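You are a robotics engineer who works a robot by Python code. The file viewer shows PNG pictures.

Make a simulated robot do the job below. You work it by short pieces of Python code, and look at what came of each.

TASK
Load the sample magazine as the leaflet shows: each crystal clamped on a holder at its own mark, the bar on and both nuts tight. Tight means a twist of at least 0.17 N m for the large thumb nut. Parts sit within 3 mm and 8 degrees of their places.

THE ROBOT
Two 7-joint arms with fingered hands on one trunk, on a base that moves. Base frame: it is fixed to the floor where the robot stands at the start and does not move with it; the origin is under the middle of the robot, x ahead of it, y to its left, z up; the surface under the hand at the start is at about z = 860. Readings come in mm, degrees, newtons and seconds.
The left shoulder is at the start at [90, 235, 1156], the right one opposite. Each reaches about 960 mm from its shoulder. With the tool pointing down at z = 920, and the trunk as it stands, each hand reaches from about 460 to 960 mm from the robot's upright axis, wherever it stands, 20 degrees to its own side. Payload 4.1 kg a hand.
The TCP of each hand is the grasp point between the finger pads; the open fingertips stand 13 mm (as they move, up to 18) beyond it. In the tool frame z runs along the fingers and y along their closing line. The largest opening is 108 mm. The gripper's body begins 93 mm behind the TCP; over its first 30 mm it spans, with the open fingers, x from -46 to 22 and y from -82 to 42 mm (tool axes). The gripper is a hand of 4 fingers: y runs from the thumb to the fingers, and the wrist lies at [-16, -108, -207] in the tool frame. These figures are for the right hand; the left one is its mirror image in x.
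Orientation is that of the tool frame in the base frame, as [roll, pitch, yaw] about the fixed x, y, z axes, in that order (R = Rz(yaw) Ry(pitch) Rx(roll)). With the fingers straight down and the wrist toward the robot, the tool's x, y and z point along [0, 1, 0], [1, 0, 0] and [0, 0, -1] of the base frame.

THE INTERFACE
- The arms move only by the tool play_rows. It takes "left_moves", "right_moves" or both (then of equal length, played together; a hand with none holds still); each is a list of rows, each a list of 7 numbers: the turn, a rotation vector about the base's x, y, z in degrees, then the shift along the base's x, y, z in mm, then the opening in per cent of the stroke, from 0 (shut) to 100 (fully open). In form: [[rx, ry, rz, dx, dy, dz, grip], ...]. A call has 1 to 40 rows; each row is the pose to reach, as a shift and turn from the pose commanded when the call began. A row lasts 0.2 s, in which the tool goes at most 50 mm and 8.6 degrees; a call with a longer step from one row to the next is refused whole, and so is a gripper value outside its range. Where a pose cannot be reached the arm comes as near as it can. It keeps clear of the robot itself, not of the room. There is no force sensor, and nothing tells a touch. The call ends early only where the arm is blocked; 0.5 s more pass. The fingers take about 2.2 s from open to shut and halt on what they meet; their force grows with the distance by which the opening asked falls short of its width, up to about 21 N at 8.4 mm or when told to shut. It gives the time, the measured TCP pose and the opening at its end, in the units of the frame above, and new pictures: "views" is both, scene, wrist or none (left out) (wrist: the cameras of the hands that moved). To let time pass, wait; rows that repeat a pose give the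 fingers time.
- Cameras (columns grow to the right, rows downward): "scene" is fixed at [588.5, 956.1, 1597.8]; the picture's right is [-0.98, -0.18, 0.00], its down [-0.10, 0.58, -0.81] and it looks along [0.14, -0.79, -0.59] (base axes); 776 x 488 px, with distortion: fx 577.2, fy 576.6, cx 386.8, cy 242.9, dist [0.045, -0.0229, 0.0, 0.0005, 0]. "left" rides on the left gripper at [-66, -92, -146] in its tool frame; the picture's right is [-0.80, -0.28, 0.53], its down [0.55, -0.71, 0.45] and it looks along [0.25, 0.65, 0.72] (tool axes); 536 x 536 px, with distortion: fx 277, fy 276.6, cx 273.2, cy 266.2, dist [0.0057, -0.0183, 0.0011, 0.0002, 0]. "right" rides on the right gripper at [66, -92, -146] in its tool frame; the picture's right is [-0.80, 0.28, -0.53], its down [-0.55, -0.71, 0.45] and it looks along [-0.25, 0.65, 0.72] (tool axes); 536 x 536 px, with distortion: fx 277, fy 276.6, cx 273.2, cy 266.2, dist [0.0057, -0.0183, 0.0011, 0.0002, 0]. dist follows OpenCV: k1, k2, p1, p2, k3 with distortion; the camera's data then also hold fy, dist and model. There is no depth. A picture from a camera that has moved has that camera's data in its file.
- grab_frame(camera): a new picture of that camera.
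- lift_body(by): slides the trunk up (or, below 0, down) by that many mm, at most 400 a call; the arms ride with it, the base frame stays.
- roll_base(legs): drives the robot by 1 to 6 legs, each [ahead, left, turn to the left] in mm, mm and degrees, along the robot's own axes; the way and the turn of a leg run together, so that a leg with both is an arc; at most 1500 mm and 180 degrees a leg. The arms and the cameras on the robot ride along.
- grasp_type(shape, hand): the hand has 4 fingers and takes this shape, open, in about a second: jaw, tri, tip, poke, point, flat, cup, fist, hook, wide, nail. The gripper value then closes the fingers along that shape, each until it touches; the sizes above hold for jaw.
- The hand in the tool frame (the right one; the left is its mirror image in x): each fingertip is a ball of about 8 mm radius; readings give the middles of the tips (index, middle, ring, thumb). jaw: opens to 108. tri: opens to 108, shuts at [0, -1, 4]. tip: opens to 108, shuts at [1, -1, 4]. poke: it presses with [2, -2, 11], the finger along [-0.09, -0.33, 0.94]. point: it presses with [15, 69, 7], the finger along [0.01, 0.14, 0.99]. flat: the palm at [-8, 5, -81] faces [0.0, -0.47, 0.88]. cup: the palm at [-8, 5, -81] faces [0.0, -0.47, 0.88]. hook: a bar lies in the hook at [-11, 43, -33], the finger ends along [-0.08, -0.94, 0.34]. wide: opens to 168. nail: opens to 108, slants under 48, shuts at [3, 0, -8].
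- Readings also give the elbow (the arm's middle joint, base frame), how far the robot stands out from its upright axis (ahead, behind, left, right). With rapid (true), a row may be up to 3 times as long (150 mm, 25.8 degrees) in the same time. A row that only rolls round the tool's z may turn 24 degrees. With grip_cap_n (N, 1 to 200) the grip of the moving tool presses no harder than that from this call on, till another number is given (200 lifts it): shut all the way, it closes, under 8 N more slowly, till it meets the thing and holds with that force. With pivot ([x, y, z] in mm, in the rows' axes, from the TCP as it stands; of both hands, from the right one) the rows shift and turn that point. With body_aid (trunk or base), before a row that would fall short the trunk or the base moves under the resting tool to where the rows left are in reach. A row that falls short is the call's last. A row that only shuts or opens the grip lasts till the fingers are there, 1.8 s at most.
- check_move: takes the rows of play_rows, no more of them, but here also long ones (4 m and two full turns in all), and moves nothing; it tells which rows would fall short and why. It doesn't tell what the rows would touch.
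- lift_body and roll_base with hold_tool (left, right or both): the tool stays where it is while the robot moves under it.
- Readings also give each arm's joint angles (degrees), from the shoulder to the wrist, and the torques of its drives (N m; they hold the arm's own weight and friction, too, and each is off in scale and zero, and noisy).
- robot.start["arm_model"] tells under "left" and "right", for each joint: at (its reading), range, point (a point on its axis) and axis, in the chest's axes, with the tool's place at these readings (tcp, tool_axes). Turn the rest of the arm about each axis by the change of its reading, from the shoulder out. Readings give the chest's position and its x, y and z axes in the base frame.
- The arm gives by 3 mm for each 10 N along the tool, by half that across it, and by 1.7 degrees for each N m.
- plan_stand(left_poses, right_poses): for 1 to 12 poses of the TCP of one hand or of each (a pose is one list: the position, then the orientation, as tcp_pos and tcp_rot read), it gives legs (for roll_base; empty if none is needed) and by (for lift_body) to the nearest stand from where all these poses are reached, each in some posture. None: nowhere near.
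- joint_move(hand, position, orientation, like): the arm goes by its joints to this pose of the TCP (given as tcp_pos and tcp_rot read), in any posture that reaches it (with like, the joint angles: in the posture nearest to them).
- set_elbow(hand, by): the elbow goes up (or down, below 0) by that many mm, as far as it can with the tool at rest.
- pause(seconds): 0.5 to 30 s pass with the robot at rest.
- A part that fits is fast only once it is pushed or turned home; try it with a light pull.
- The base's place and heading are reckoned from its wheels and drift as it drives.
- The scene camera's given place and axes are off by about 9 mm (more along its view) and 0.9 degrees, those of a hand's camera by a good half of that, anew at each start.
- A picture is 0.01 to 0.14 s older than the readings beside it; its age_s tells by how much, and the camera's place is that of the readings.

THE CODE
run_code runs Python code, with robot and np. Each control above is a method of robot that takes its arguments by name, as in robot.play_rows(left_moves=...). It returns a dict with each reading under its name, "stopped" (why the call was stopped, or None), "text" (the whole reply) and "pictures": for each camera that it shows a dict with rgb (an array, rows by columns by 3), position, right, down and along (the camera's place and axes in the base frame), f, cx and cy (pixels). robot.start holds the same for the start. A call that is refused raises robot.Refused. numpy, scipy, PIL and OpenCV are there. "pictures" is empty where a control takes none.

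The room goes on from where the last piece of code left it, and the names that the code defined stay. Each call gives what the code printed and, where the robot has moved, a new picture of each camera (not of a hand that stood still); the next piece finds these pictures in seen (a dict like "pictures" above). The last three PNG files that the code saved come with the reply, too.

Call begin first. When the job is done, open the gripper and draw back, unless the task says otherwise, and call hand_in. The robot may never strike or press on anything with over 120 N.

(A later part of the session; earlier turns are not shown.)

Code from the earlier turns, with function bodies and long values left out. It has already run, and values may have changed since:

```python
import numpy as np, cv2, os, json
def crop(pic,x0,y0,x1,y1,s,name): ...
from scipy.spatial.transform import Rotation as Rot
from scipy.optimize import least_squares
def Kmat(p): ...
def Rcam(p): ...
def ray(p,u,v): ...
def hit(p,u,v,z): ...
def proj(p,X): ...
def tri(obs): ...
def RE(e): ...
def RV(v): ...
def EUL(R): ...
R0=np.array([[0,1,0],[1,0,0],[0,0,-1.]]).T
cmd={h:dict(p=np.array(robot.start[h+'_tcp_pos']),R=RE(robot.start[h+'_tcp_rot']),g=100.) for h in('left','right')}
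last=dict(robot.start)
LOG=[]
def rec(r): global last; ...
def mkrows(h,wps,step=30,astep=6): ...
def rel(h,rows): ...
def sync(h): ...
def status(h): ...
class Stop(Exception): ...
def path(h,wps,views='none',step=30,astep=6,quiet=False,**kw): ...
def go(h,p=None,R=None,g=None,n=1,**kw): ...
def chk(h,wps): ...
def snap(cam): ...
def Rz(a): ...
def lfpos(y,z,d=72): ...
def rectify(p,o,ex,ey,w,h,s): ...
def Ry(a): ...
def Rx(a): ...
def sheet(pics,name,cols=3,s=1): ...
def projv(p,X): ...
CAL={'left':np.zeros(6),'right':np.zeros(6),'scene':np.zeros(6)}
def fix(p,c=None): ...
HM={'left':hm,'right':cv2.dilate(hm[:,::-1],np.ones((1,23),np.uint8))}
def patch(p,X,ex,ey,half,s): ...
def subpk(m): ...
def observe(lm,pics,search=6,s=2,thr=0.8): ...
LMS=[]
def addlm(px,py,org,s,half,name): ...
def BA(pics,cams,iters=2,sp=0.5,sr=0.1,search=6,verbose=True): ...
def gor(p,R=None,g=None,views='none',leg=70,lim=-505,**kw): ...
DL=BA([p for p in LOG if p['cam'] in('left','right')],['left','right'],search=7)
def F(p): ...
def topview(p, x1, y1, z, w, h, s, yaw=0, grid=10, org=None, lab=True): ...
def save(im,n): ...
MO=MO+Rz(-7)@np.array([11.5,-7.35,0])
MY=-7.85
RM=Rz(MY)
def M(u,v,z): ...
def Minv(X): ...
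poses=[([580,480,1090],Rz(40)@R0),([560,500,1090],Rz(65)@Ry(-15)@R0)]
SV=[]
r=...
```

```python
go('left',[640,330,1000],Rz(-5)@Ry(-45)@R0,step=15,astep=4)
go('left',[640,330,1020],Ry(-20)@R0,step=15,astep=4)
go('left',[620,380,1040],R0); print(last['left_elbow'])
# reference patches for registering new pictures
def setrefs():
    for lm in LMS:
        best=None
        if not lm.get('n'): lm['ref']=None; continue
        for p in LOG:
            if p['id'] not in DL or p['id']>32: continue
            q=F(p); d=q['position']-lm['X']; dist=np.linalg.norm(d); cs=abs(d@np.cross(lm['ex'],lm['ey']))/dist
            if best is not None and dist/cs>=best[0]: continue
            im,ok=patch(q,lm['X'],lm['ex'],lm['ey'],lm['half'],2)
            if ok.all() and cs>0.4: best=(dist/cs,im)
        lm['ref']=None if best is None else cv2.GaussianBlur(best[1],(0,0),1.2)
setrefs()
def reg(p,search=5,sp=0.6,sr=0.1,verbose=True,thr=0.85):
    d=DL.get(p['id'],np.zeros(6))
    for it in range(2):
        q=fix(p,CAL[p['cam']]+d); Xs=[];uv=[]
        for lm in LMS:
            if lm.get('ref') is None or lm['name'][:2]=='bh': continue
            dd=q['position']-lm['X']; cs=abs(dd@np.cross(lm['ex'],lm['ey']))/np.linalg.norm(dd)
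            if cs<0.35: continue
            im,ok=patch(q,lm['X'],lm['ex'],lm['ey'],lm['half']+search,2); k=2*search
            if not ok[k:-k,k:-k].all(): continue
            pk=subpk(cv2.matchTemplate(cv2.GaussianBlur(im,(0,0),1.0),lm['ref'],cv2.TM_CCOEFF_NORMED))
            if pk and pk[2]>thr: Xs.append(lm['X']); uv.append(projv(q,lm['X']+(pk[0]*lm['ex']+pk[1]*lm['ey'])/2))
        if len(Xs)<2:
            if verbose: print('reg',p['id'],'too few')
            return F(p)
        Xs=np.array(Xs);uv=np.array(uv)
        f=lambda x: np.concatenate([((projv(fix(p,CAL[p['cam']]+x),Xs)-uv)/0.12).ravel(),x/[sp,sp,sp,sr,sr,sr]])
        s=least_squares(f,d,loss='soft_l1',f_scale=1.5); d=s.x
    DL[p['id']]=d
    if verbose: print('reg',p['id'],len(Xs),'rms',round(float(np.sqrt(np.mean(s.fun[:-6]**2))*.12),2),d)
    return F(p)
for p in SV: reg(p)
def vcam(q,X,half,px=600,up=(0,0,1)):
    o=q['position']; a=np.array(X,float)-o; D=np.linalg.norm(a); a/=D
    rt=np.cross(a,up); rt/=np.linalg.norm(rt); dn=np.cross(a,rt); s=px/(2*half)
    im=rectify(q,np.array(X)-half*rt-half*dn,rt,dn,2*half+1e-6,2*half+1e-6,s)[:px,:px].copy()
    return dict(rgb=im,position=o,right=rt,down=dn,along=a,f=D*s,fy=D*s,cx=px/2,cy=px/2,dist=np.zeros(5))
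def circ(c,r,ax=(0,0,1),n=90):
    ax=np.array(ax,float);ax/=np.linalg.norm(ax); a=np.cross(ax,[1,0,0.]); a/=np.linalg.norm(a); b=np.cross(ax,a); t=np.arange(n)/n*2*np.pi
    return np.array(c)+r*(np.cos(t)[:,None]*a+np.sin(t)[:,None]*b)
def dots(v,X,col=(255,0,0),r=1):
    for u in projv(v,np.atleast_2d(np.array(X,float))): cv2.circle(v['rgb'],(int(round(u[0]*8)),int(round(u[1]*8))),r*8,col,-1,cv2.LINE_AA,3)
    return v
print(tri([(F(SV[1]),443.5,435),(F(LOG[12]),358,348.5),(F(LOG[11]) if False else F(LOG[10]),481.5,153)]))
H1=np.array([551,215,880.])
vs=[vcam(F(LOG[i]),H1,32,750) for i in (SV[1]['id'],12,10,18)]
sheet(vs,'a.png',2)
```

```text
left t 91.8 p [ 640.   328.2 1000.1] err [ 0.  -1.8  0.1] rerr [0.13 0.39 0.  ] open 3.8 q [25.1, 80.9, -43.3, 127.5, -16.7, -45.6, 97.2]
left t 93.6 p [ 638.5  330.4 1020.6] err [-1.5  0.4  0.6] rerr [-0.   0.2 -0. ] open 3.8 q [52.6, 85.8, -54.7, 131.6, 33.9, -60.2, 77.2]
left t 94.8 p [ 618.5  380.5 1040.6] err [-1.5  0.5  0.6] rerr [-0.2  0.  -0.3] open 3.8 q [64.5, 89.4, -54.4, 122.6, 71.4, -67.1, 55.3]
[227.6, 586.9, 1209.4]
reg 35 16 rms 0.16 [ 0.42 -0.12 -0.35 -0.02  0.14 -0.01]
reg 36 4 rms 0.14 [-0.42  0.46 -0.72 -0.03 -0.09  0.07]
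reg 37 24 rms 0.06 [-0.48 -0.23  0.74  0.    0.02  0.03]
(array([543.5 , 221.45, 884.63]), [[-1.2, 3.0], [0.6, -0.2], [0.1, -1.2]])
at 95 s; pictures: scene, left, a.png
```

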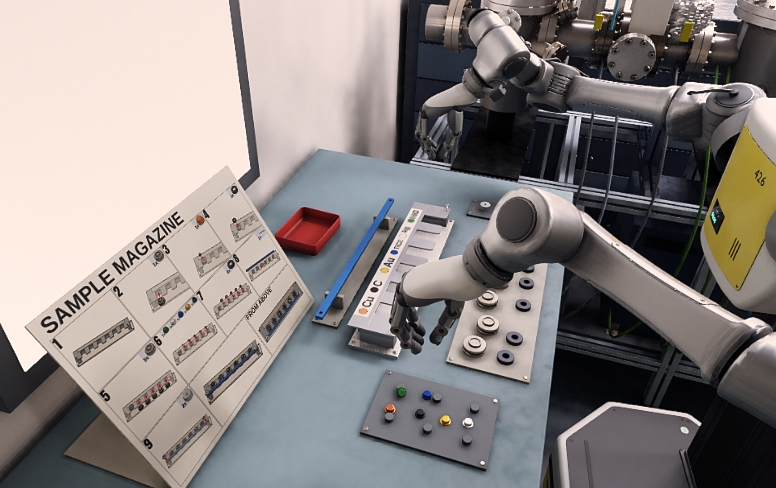

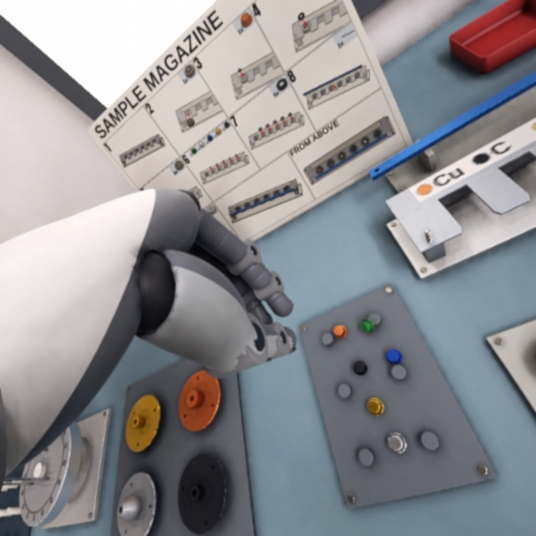

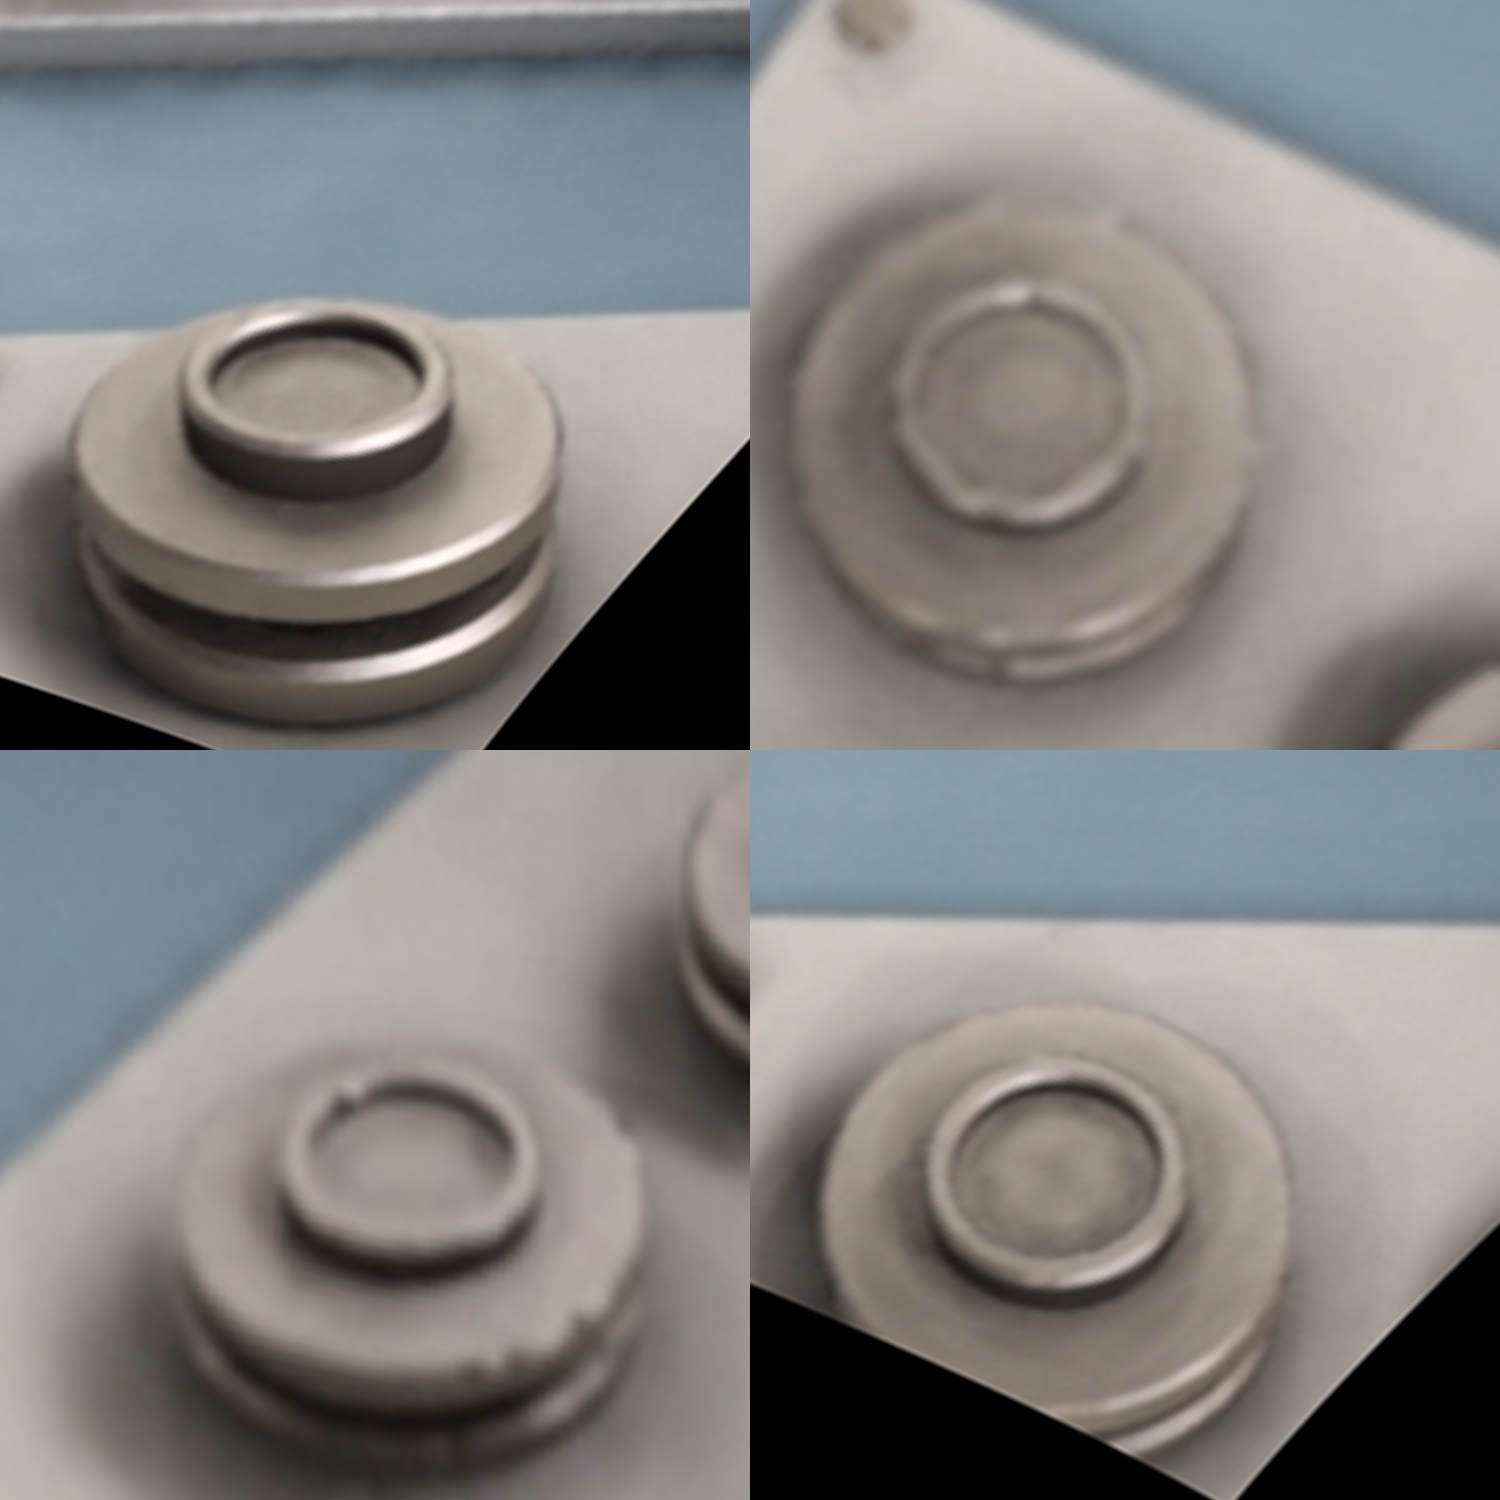

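```python
X,e=tri([(vs[0],318,380),(vs[1],272,405),(vs[2],412,410),(vs[3],307,421)]); print(X,e)
def radius(v,X,u0,u1,row): 
    d=ray(v,u0,row),ray(v,u1,row); a=np.arccos(d[0]@d[1]); return np.linalg.norm(X-v['position'])*np.sin(a/2)
print('boss',radius(vs[0],X,182,455,385),'recess',radius(vs[0],X,208,430,380),'flange',radius(vs[0],X-[0,0,6],72,564,450),radius(vs[3],X-[0,0,6],72,543,470))
def frontz(v,X,r,u,row,side=-1):
    d=ray(v,u,row);o=v['position']; dh=np.linalg.norm(d[:2]); D=np.linalg.norm((X-o)[:2]); return o[2]+d[2]/dh*(D+side*r)
for nm,r_,row,sd in [('boss top',11,456,-1),('boss bottom',11,500,-1),('uf top',20,578,-1),('uf bot',20,623,-1),('lf top',20,672,-1),('lf bot',20,722,-1),('recess floor',9,335,1),('recess top',9,319,1)]: print(nm,frontz(vs[0],X,r_,320,row,sd))
H1=X
```

```text
[544.07 221.35 884.72] [[-3.5, 0.5], [2.3, -3.8], [2.3, -0.8], [1.2, 3.0]]
boss 10.91049291408386 recess 8.880972714638718 flange 19.976692715658714 19.687164896719548
boss top 885.1619073560205
boss bottom 881.0390672558708
uf top 880.8001073379303
uf bot 876.5467427505199
lf top 871.7402139768241
lf bot 866.6363178707727
recess floor 883.41874475332
recess top 885.0051586530503
at 95 s; pictures: none, as the robot has not moved
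```

```python
go('left',[640,330,1020],R0,g=100)
TIPS={};ims=[]
for sh in ('tip','tri','nail'):
    r=rec(robot.grasp_type(shape=sh,hand='left')); cmd['left']['g']=100
    print(sh,r['left_opening'],r['left_fingertips'],r['t'])
    for g in (60,45,37,25,15,10,0):
        r=go('left',g=g,n=1,views='wrist' if g in(45,10) else 'none',quiet=True)
        print(' ',g,r['t'],r['left_opening'],r['left_fingertips']); TIPS[sh,g]=np.array(r['left_fingertips'])
        if g in(45,10): ims.append(cv2.resize(r['pictures']['left']['rgb'][170:470,120:420],None,fx=1.8,fy=1.8,interpolation=cv2.INTER_CUBIC))
sheet([ims[i] for i in (0,2,4,1,3,5)],'a.png')
```

```text
left t 95.7 p [ 639.8  329.8 1020.2] err [-0.2 -0.2  0.2] rerr [0.2 0.1 0. ] open 27.4 q [66.2, 81.5, -57.2, 122.6, 64.8, -70.9, 61.7]
tip 105.8 [[0.1, 61.5, 2.1], [10.3, -3.8, -48.3], [27.4, -8.0, -56.2], [7.0, -60.5, 1.5]] 96.9
  60 98.4 66.8 [[0.4, 39.9, 4.3], [10.1, -4.2, -49.9], [25.2, -7.5, -59.9], [4.4, -40.5, 3.2]]
  45 100.1 49.6 [[0.5, 31.4, 4.2], [9.5, -4.3, -50.9], [25.2, -7.5, -59.9], [2.5, -33.1, 3.1]]
  37 101.1 41.3 [[0.4, 27.6, 4.0], [10.2, -4.3, -51.2], [27.0, -7.3, -60.0], [2.3, -28.8, 3.2]]
  25 102.6 26.2 [[0.2, 20.9, 4.2], [9.1, -3.9, -51.5], [27.0, -7.2, -58.5], [0.9, -20.3, 3.1]]
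  15 103.9 14.4 [[-2.2, 7.6, 1.7], [9.1, -3.9, -53.5], [26.7, -7.2, -61.2], [-0.9, -8.7, 1.2]]
  10 104.6 13.8 [[-1.1, 9.3, 2.8], [9.9, -3.0, -51.5], [26.7, -7.2, -61.2], [-1.4, -9.9, 1.4]]
  0 105.7 0.0 [[-1.4, 5.1, 4.7], [8.6, -3.2, -54.0], [27.1, -8.4, -63.5], [-1.6, -5.1, 2.9]]
tri 104.8 [[-8.5, 54.5, 5.8], [9.9, 56.8, 4.9], [26.7, -8.3, -60.1], [6.2, -53.0, 4.5]] 106.6
  60 108.1 66.9 [[-8.4, 40.2, 4.6], [10.0, 40.4, 4.3], [26.7, -8.3, -60.1], [3.7, -41.1, 2.6]]
  45 109.4 49.2 [[-10.5, 31.8, 3.5], [8.9, 32.6, 4.0], [26.7, -8.3, -60.1], [3.8, -32.0, 3.0]]
  37 110.5 40.0 [[-9.4, 28.4, 4.4], [9.2, 28.6, 5.0], [26.7, -8.3, -60.1], [1.4, -28.7, 2.8]]
  25 111.7 28.3 [[-9.3, 20.6, 3.9], [9.1, 21.4, 3.7], [26.9, -8.3, -61.7], [0.4, -21.2, 1.7]]
  15 112.8 17.4 [[-9.5, 13.6, 2.9], [9.3, 12.4, 3.6], [26.8, -6.8, -62.6], [-1.8, -11.2, 0.8]]
  10 114.3 9.5 [[-9.1, 11.7, 4.3], [8.6, 12.2, 3.3], [26.8, -7.2, -59.7], [0.2, -12.6, 2.5]]
  0 115.2 0.0 [[-9.4, 4.1, 5.1], [9.0, 4.7, 4.3], [26.8, -7.2, -59.7], [-0.5, -6.7, 4.0]]
nail 104.0 [[-0.7, 58.9, 4.4], [10.8, -5.3, -49.0], [26.8, -7.2, -59.7], [6.0, -53.7, 4.0]] 116.5
  60 118.0 65.4 [[0.2, 39.4, 1.1], [9.8, -3.8, -51.4], [28.2, -7.7, -59.9], [4.5, -39.6, -1.5]]
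  45 119.4 49.8 [[0.2, 31.0, -6.5], [9.1, -4.2, -50.9], [27.0, -7.9, -60.4], [2.1, -32.2, -9.3]]
  37 120.5 40.4 [[-1.2, 28.0, -6.6], [10.9, -4.3, -51.3], [27.0, -7.9, -60.4], [1.1, -28.9, -8.4]]
  25 121.5 27.3 [[-2.6, 20.7, -6.5], [9.3, -4.0, -49.5], [28.0, -7.7, -59.4], [0.1, -22.1, -9.6]]
  15 122.5 17.4 [[-2.4, 16.5, -6.2], [8.6, -4.2, -50.9], [26.6, -8.3, -60.4], [-1.8, -16.3, -9.2]]
  10 123.4 11.2 [[-1.6, 13.5, -8.8], [8.6, -4.2, -50.9], [26.6, -8.3, -60.4], [-0.2, -12.7, -9.4]]
  0 124.5 0.0 [[-4.4, 3.5, -7.5], [8.9, -3.9, -52.7], [27.6, -6.8, -61.8], [-3.2, -5.6, -9.9]]
at 125 s; pictures: scene, left, a.png
```

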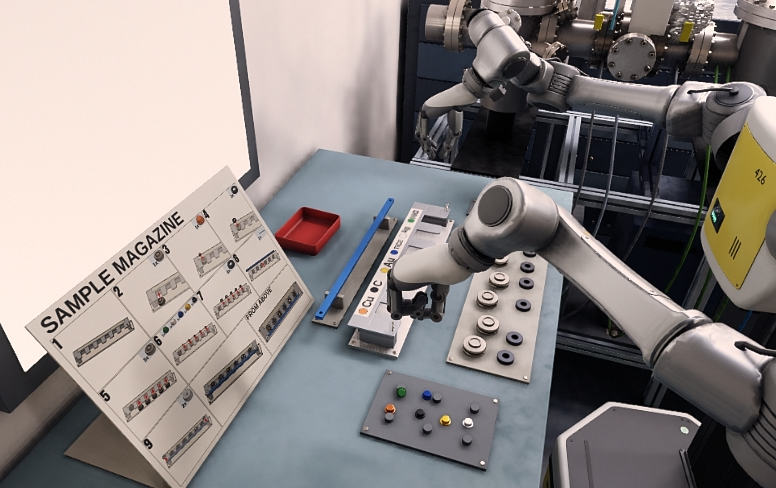

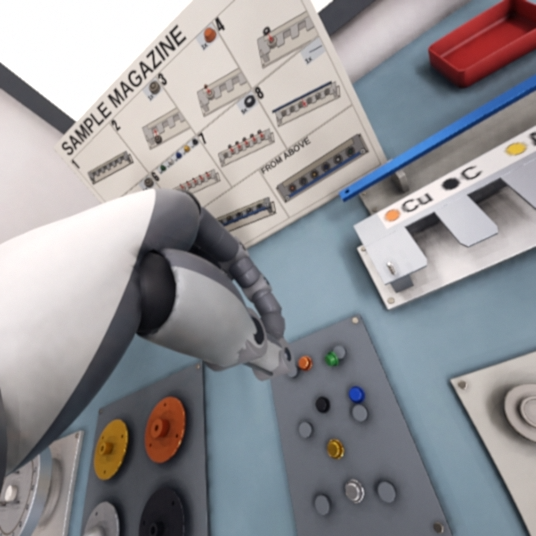

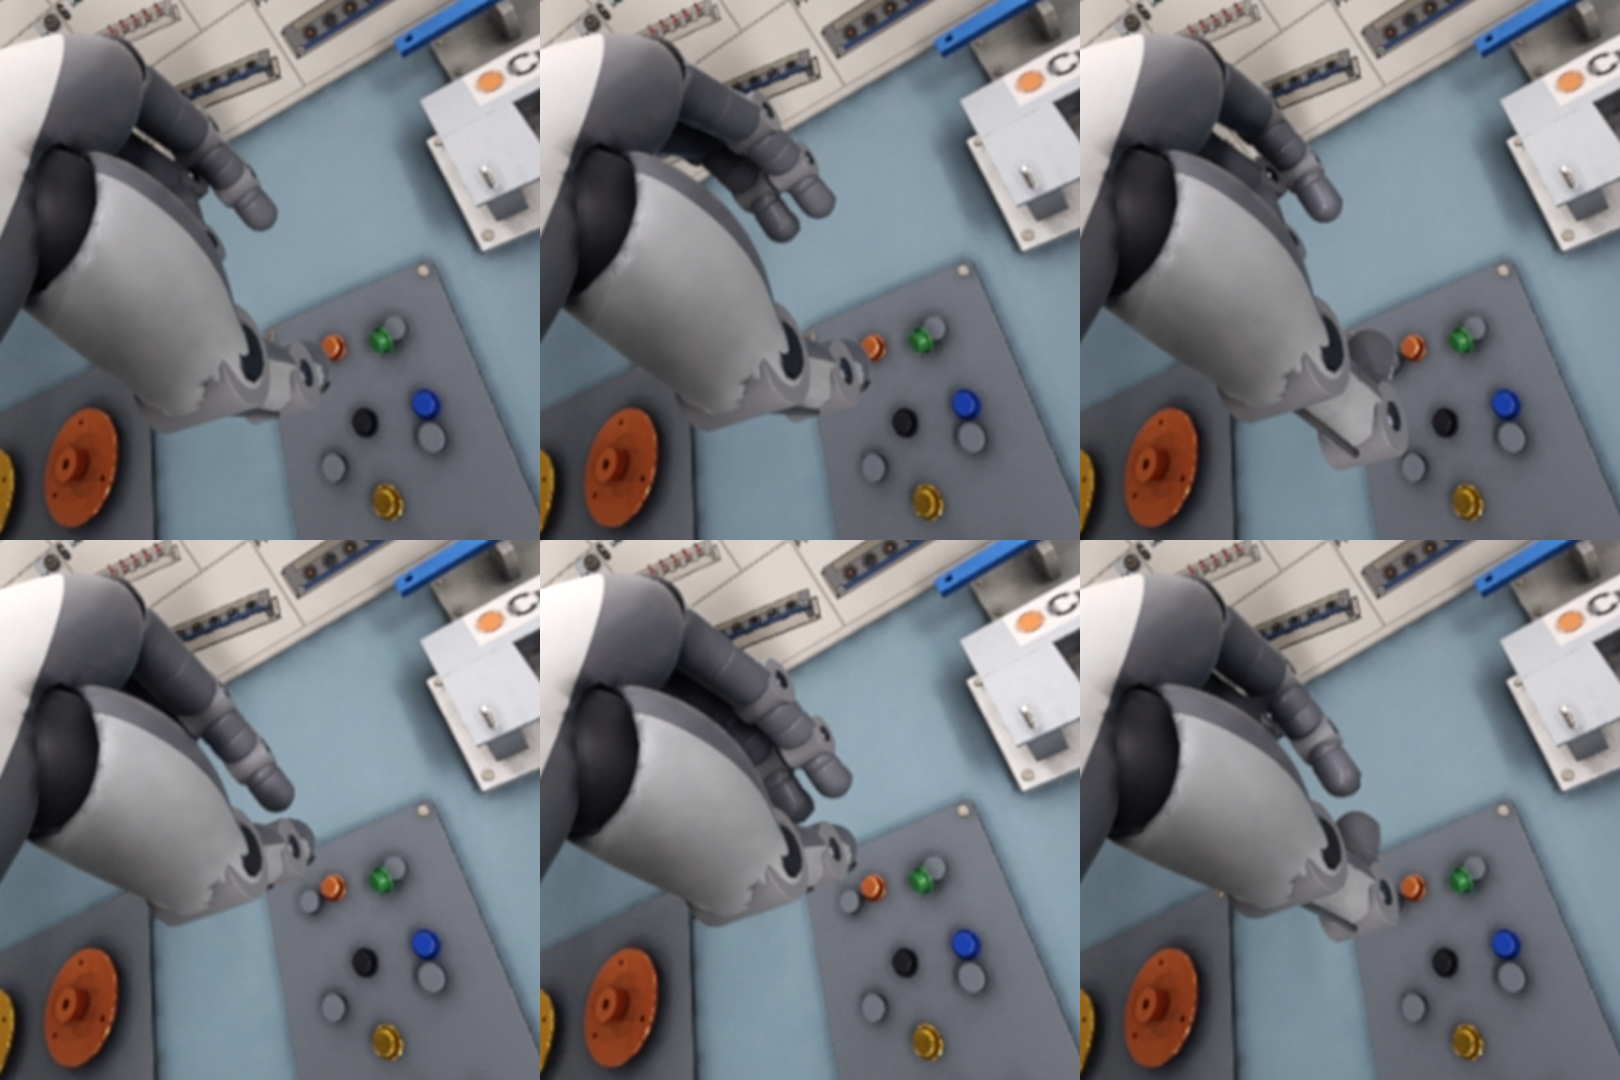

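```python
AM=robot.start['arm_model']
def fk(h,q,chest=None):
    m=AM[h]; R=np.eye(3); t=np.zeros(3); pts=[]
    for j in range(7):
        a=np.array(m['axis'][j]); a/=np.linalg.norm(a); p=np.array(m['point'][j]); pts.append(R@p+t)
        Rj=RV(a*(q[j]-m['at'][j])); t=R@(p-Rj@p)+t; R=R@Rj
    C=np.array(last['chest axes']).T; c=np.array(last['chest position']) if chest is None else chest
    return C@(R@np.array(m['tcp'])+t)+c, C@R@np.array(m['tool_axes']).T, np.array(pts)@C.T+c
for h in('left','right'):
    p,R,pts=fk(h,last[h+'_joint angles']); print(p,last[h+'_tcp_pos'],pts[3],last[h+'_elbow'],pts[5])
def ik(h,p,R,q0,w=0.02):
    rg=np.array(AM[h]['range'])
    def f(q):
        a,B,_=fk(h,q); return np.concatenate([a-p,Rot.from_matrix(B@R.T).as_rotvec(degrees=True)*3,w*(q-q0)])
    s=least_squares(f,np.clip(q0,rg[:,0]+3,rg[:,1]-3),bounds=(rg[:,0]+2,rg[:,1]-2)); return s.x,np.linalg.norm(s.fun[:6])
q=np.array(last['right_joint angles'])
wps=[([660,-80,1050],Rz(10)@Ry(-20)@R0),([680,0,1030],Rz(30)@Ry(-40)@R0),([700,30,1010],Rz(60)@Ry(-45)@R0),([700,30,990],Rz(75)@Ry(-45)@R0)]
for p,R in wps:
    q,e=ik('right',np.array(p,float),R,q); print(q,e,fk('right',q)[2][[3,5]])
q=np.array([70,45,-35,100,55,-95,50.])
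for p,R in wps:
    q,e=ik('right',np.array(p,float),R,q); print(q,e,fk('right',q)[2][[3,5]])
chk('right',[dict(p=p,R=R) for p,R in wps])
```

```text
[ 635.46  329.94 1024.25] [639.8, 330.0, 1020.2] [ 271.73  572.91 1190.  ] [269.4, 571.5, 1190.7] [ 526.82  346.52 1231.02]
[ 657.48 -150.4  1053.13] [660.7, -150.6, 1049.7] [ 417.19 -434.11 1109.57] [416.3, -435.0, 1109.9] [ 548.37 -167.29 1259.54]
[  64.95   44.63  -33.83  112.02 -140.87   87.94 -129.89] 0.004281433722421159 [[ 417.29 -425.09 1079.46]
 [ 492.91 -125.9  1207.4 ]]
[  56.35   42.23  -37.18  112.43 -151.79   54.88 -136.19] 0.007656512361600664 [[ 398.82 -426.02 1022.16]
 [ 501.07 -121.98 1118.9 ]]
[  84.65   52.98  -81.9    93.18 -154.48   -3.61 -110.71] 0.03431836438865616 [[ 420.83 -430.23 1190.42]
 [ 602.54 -171.1  1079.7 ]]
[  87.36   48.7   -88.79   80.65 -162.    -27.33 -103.91] 0.009066026181741266 [[ 435.65 -402.43 1194.49]
 [ 657.95 -189.47 1059.72]]
[ 59.21  39.29 -44.17 124.58  26.65 -93.68  62.95] 0.00870054392297328 [[ 413.4  -402.85 1025.73]
 [ 492.96 -125.94 1207.45]]
[ 49.27  35.26 -47.55 119.44   7.9  -59.03  54.75] 0.00958473616929087 [[ 382.96 -395.57  957.85]
 [ 501.11 -122.02 1118.96]]
[ 61.79  47.97 -66.21 103.66  27.61  -7.98  48.16] 0.02400624962110715 [[ 399.36 -443.46 1055.05]
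 [ 602.6  -171.11 1079.78]]
[ 74.15  48.96 -86.37  89.79  25.23  21.47  56.31] 0.01575614684479575 [[ 421.88 -427.98 1117.33]
 [ 657.98 -189.47 1059.78]]
every row is in reach
right fingertips at the last pose, as now bent (base frame): [[694.0, 42.0, 993.0], [713.0, 37.0, 995.0], [728.0, 30.0, 997.0], [698.0, 24.0, 980.0]]
at 125 s; pictures: scene
```

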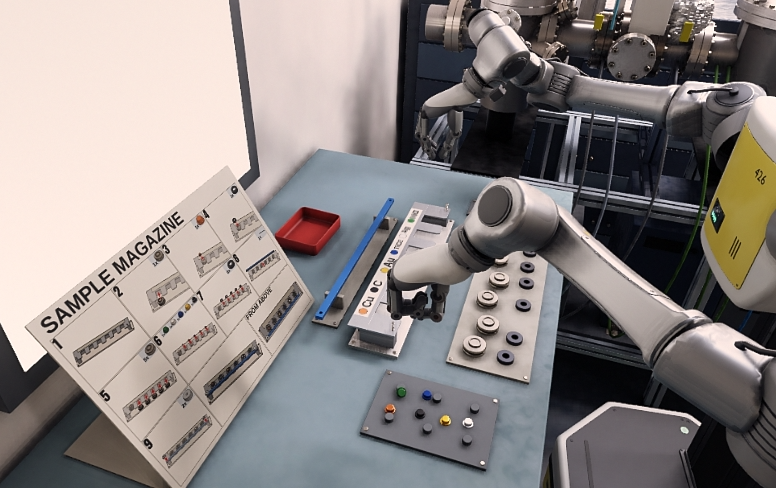

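```python
r=rec(robot.grasp_type(shape='fist',hand='right')); cmd['right']['g']=100; print(r['right_fingertips'],r['right_opening'])
r=rec(robot.grasp_type(shape='tip',hand='left')); cmd['left']['g']=100
for p,R in wps[:3]:
    r=gor(p,R,astep=4)
r=gor([720,50,1000],Rz(70)@Ry(-45)@R0,astep=3,views='wrist')
crop(r['pictures']['right'],0,0,536,536,2,'a.png')
```

```text
[[7.8, 17.0, -19.4], [-10.2, -8.1, -58.1], [-26.8, -9.5, -63.6], [9.9, 25.4, -30.5]] 0.1
right t 129.6 p [ 659.8  -80.7 1049.7] err [-0.2 -0.7 -0.3] rerr [-0.15 -0.33 -0.1 ] open 0.1 q [65.1, 45.0, -34.0, 112.9, -140.9, 88.2, -129.3]
  elbow [414.6, -426.3, 1081.9] [709.0, 289.0, 646.0, 507.0]
right t 132.9 p [ 679.8    0.8 1031.5] err [-0.2  0.8  1.5] rerr [-0.17 -0.1  -0.  ] open 0.1 q [56.1, 42.0, -36.6, 113.0, -151.9, 55.4, -136.7]
  elbow [397.6, -427.7, 1023.3] [709.0, 289.0, 646.0, 505.0]
right t 137.8 p [ 701.2   28.7 1008.9] err [ 1.2 -1.3 -1.1] rerr [ 0.07 -0.27  0.1 ] open 0.1 q [92.8, 52.2, -98.6, 88.0, -115.2, -16.1, -144.0]
  elbow [421.4, -414.3, 1228.6] [735.0, 289.0, 646.0, 498.0]
right t 140.1 p [720.7  50.9 998.4] err [ 0.7  0.9 -1.6] rerr [ 0.41 -0.04 -0.1 ] open 0.1 q [99.3, 43.5, -109.6, 74.9, -127.5, -32.0, -125.3]
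  elbow [446.2, -354.0, 1247.5] [758.0, 289.0, 646.0, 439.0]
at 141 s; pictures: scene, right, left, a.png
```

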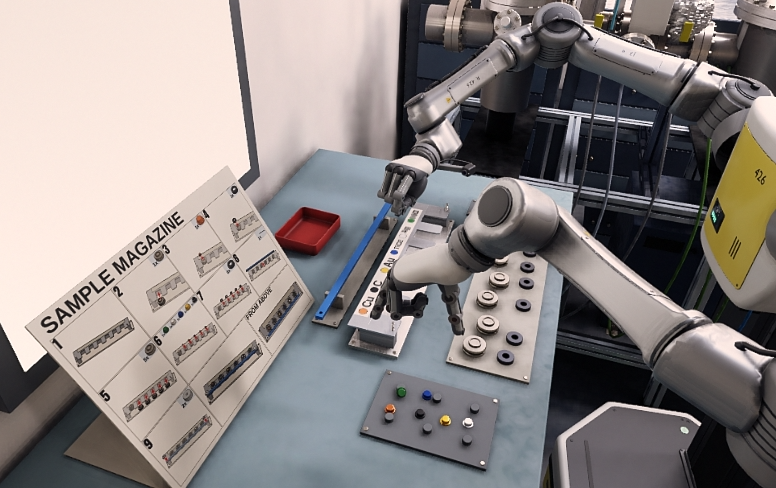

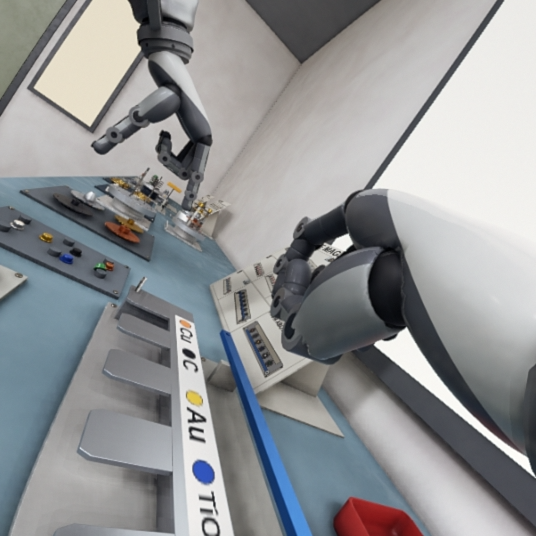

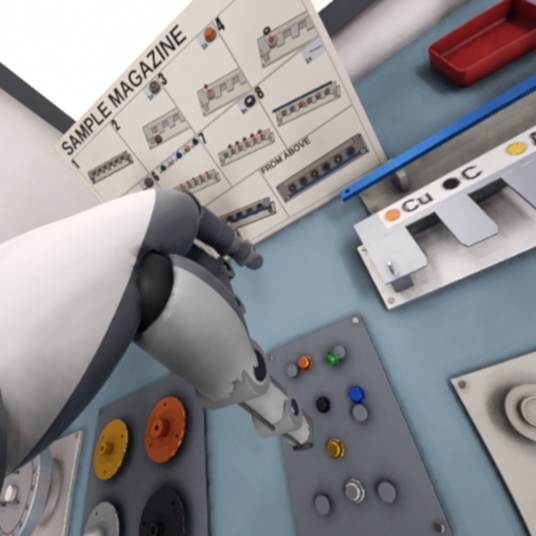

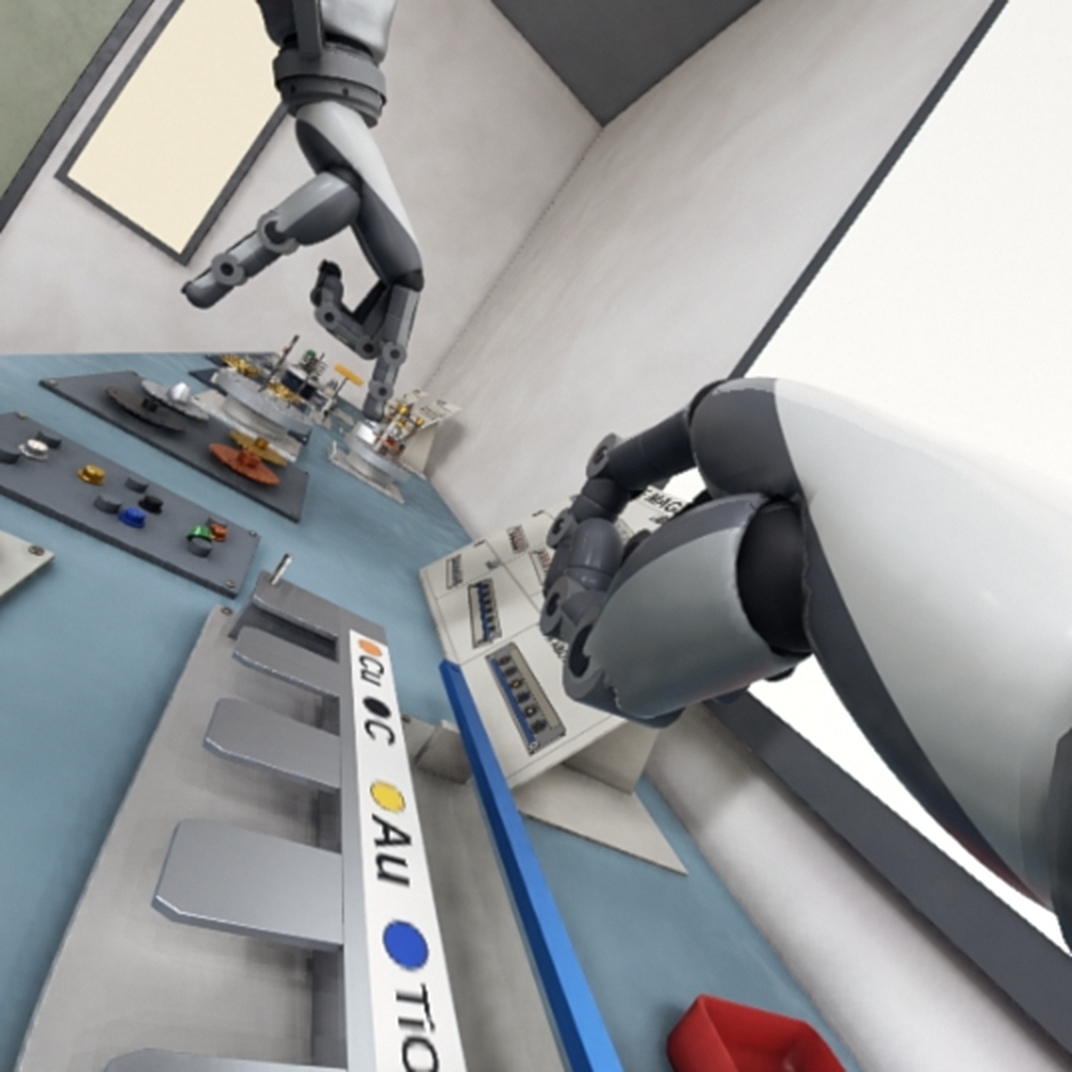

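```python
print(r['pictures']['right']['position'])
go('left',[570,120,980],R0,g=45)
ims=[]
def tipsW(h,r=None):
    r=last if r is None else r
    return np.array(r[h+'_tcp_pos'])+np.array(r[h+'_fingertips'])@RE(r[h+'_tcp_rot']).T
def sideview(half=45,px=520,X=None):
    p=snap('right'); q=F(p); X=np.array(last['left_tcp_pos'])+[0,0,10] if X is None else X
    v=vcam(q,X,half,px); dots(v,tipsW('left')[[0,3]],r=2); dots(v,last['left_tcp_pos'],(0,255,0),2); return v
for sh in('tip','nail'):
    if sh!='tip': rec(robot.grasp_type(shape=sh,hand='left'))
    for g in (38,22,11):
        go('left',g=g,quiet=True); r=rec(robot.pause(seconds=0.5)); print(sh,g,r['left_opening'],r['left_fingertips'][0],r['left_fingertips'][3])
        ims.append(sideview())
sheet(ims,'a.png')
```

```text
[ 601.1  -85.9 1036. ]
left t 144.9 p [568.9 120.3 981.6] err [-1.1  0.3  1.6] rerr [ 0.1 -0.  -0.1] open 52.4 q [73.2, 56.6, -65.2, 136.4, 52.4, -93.9, 92.1]
tip 38 42.7 [-0.2, 27.8, 3.7] [1.8, -29.1, 3.2]
tip 22 23.4 [0.2, 18.9, 3.8] [1.0, -20.0, 3.7]
tip 11 12.0 [-1.1, 13.0, 3.2] [0.4, -14.2, 3.2]
nail 38 41.8 [-1.1, 27.8, -8.4] [1.2, -29.6, -9.3]
nail 22 23.3 [-2.4, 20.1, -6.7] [-0.4, -19.7, -9.3]
nail 11 11.4 [-3.0, 13.8, -7.1] [-1.0, -14.0, -9.6]
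at 158 s; pictures: scene, left, a.png
```

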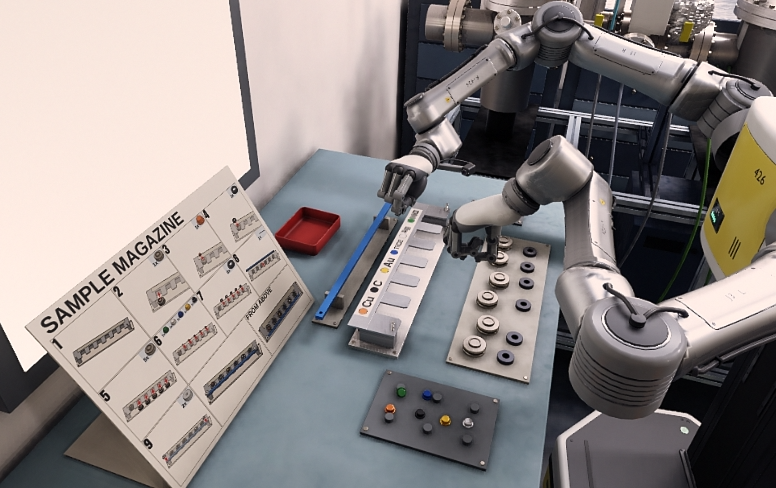

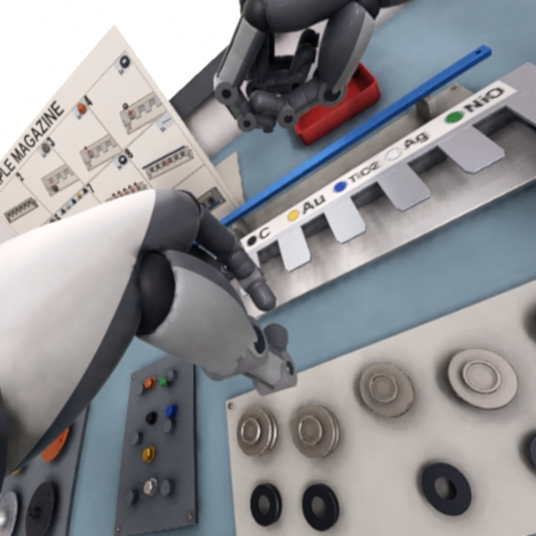

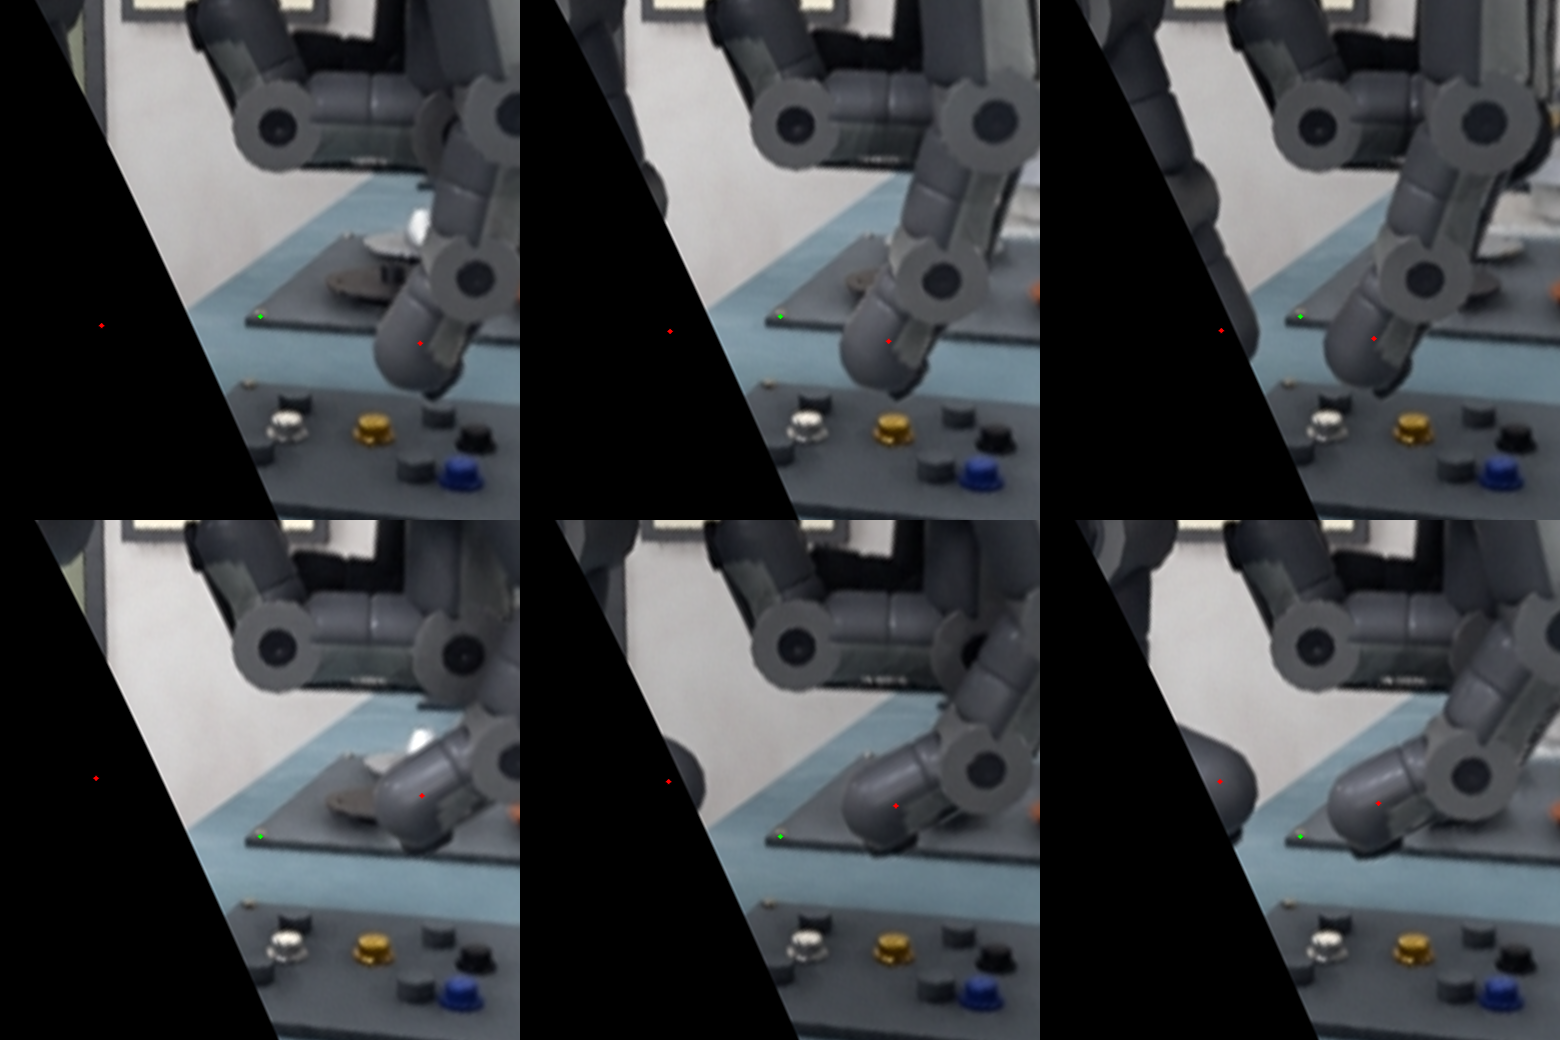

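```python
A=F(SV[2]);B=F(LOG[9])
print(tri([(A,439,453),(B,356,362)]))
Au=np.array([582,381,870.])
def vis(X,cams=('left','right'),maxd=330,ids=None):
    out=[]
    for p in LOG:
        if p['cam'] not in cams or (ids is not None and p['id'] not in ids): continue
        q=F(p); u=projv(q,np.array(X,float)); d=np.array(X)-q['position']; D=np.linalg.norm(d)
        if 12<u[0]<524 and 12<u[1]<524 and HM[p['cam']][int(u[1]),int(u[0])]==0 and D<maxd: out.append((p['id'],int(D),int(np.degrees(np.arcsin(-d[2]/D))),int(np.degrees(np.arctan2(d[1],d[0])))))
    return out
print(vis(Au))
vs=[vcam(F(LOG[i]),Au,16,500) for i in (37,19,9,10,21,20)]
sheet(vs,'a.png')
```

```text
(array([579.13, 380.71, 873.83]), [[0.4, -0.0], [-0.2, 0.0]])
[(9, 253, 69, 32), (10, 274, 59, -15), (19, 217, 51, 9), (20, 263, 83, -21), (21, 239, 65, 59), (22, 316, 64, 119), (37, 159, 38, -1), (38, 321, 67, 73), (39, 321, 67, 73), (40, 321, 67, 73), (41, 321, 67, 73), (42, 321, 67, 73), (43, 321, 67, 73)]
at 158 s; pictures: a.png
```

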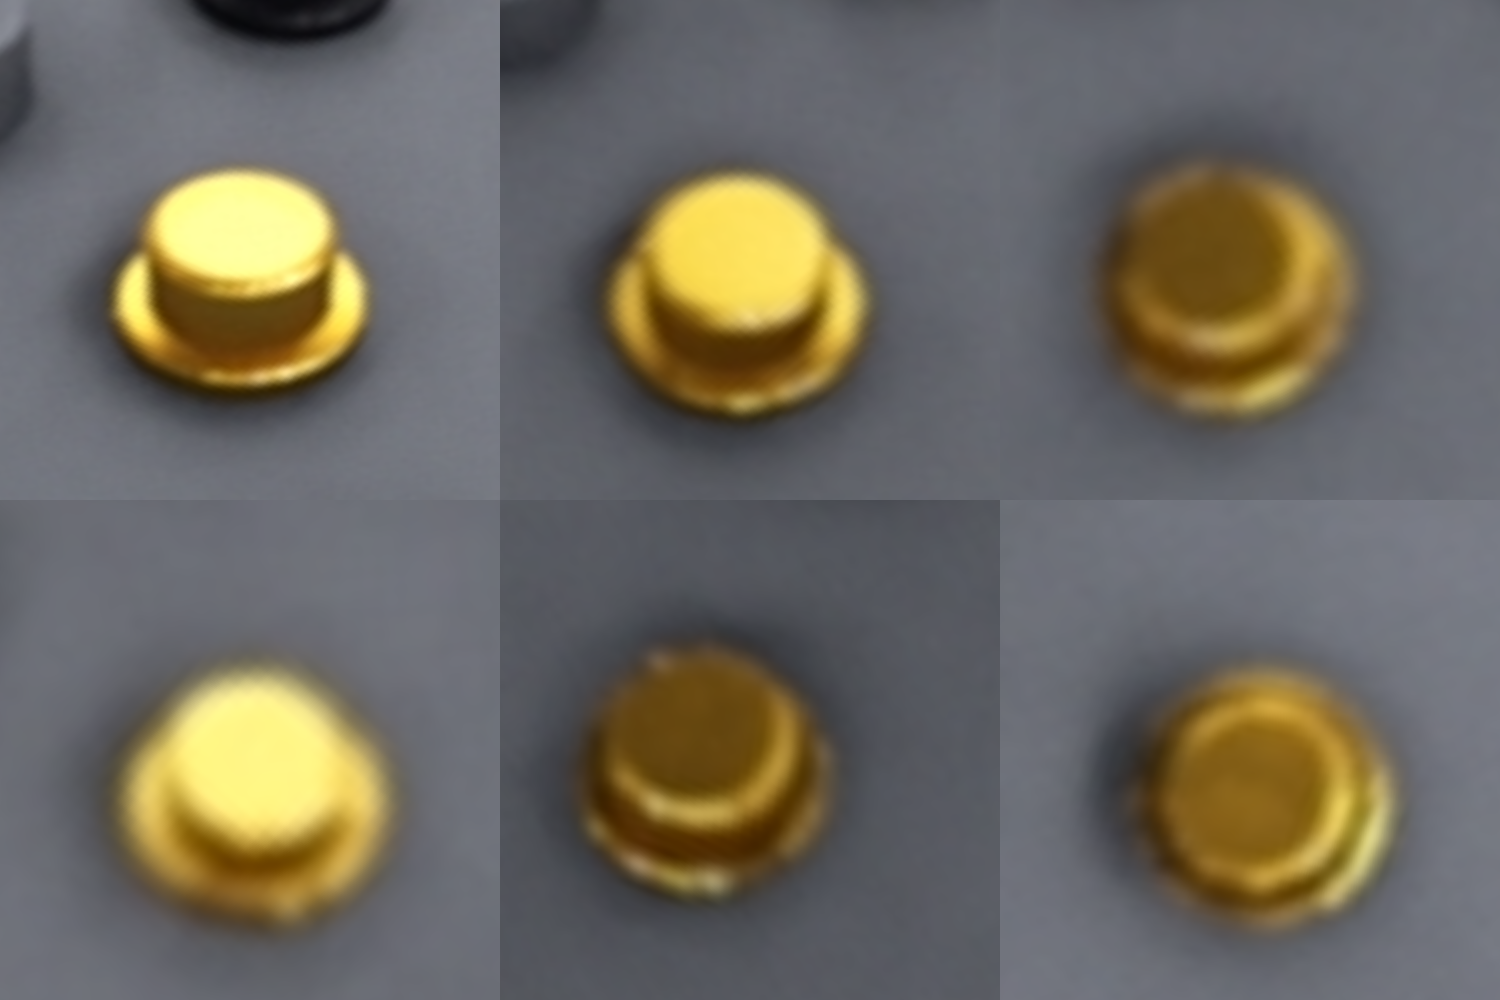

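```python
r=go('left',[560,250,975],Rz(-15)@Ry(-30)@R0,views='wrist',step=20,astep=4); reg(r['pictures']['left'])
Rg=hit(F(LOG[12]),388,428,872); print(Rg,vis(Rg,maxd=420))
Rg2=hit(F(LOG[12]),470,421,872); print(Rg2,vis(Rg2,maxd=420))
N1=tri([(F(LOG[23]),169.5,479.5),(F(LOG[24]),313.5,422)]);print(N1,vis(N1[0],maxd=420))
```

```text
left t 160.6 p [557.9 250.  975.5] err [-2.1  0.   0.5] rerr [-0.12 -0.07  0.1 ] open 11.4 q [79.8, 91.8, -109.1, 140.9, -15.5, -47.2, 112.9]
reg 51 9 rms 0.06 [ 0.34  0.03  0.73  0.02 -0.04 -0.02]
[489.39 232.5  872.  ] [(12, 241, 76, 64), (51, 208, 62, 4)]
[474.32 183.43 872.  ] [(12, 235, 87, 3)]
(array([ 516.44, -231.78, 1045.51]), [[64.4, 156.7], [-67.6, -150.5]]) [(1, 313, 73, -44)]
at 161 s; pictures: scene, left
```

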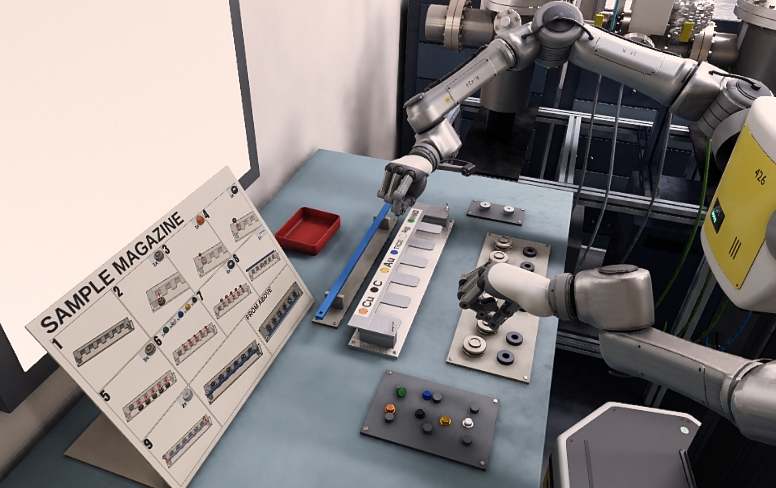

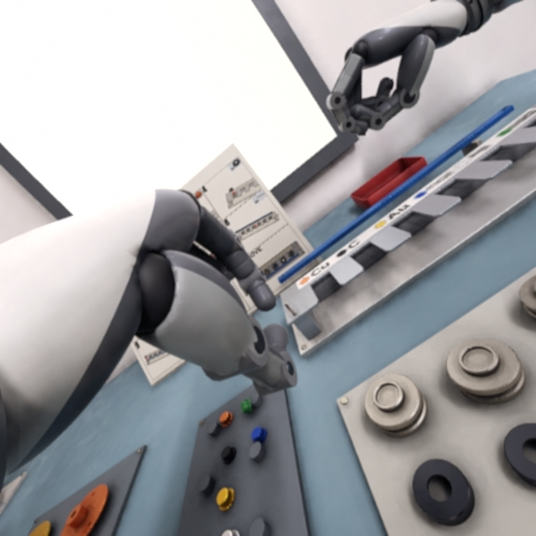

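```python
N1=tri([(F(LOG[23]),169.5,479.5),(F(LOG[25]),313.5,422),(F(LOG[24]),179.5,349)]);print(N1,vis(N1[0],maxd=420))
N2=tri([(F(LOG[25]),295,490),(F(LOG[24]),118.5,408.5)]);print(N2)
S1=M(-42.5,201.5,912);S2_=M(-42.5,-201.5,912); print(S1,vis(S1),S2_,vis(S2_))
vs=[vcam(F(LOG[i]),Rg,22,500) for i in (12,51)]+[vcam(F(LOG[i]),N1[0],22,500) for i in (24,25)]+[vcam(F(LOG[37]),S1,22,500),vcam(F(LOG[31]),S2_,22,500)]
sheet(vs,'a.png')
```

```text
(array([ 543.99, -245.  ,  879.88]), [[-0.2, -0.2], [0.2, -0.1], [-0.1, 0.3]]) [(23, 281, 73, -91), (24, 247, 70, -13)]
(array([ 488.27, -237.16,  881.76]), [[0.1, -0.4], [-0.3, 0.4]])
[685.94 241.72 912.  ] [(9, 280, 44, -27), (11, 235, 55, 2), (12, 300, 40, 14), (13, 236, 65, 36), (14, 277, 53, 76), (16, 317, 42, 47), (18, 275, 29, 3), (19, 294, 25, -25), (20, 295, 47, -49), (21, 240, 46, -18), (22, 248, 80, -30), (35, 254, 16, -12), (36, 267, 11, 0), (37, 275, 11, -32), (38, 291, 61, -9), (39, 291, 61, -9), (40, 291, 61, -9), (41, 291, 61, -9), (42, 291, 61, -9), (43, 291, 61, -9)] [ 630.9 -157.5  912. ] [(23, 252, 70, 5), (24, 270, 47, 21), (26, 314, 41, -47), (27, 285, 49, -71), (28, 242, 69, -93), (29, 210, 79, 6), (30, 216, 58, -55), (31, 231, 48, -19)]
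at 161 s; pictures: a.png
```

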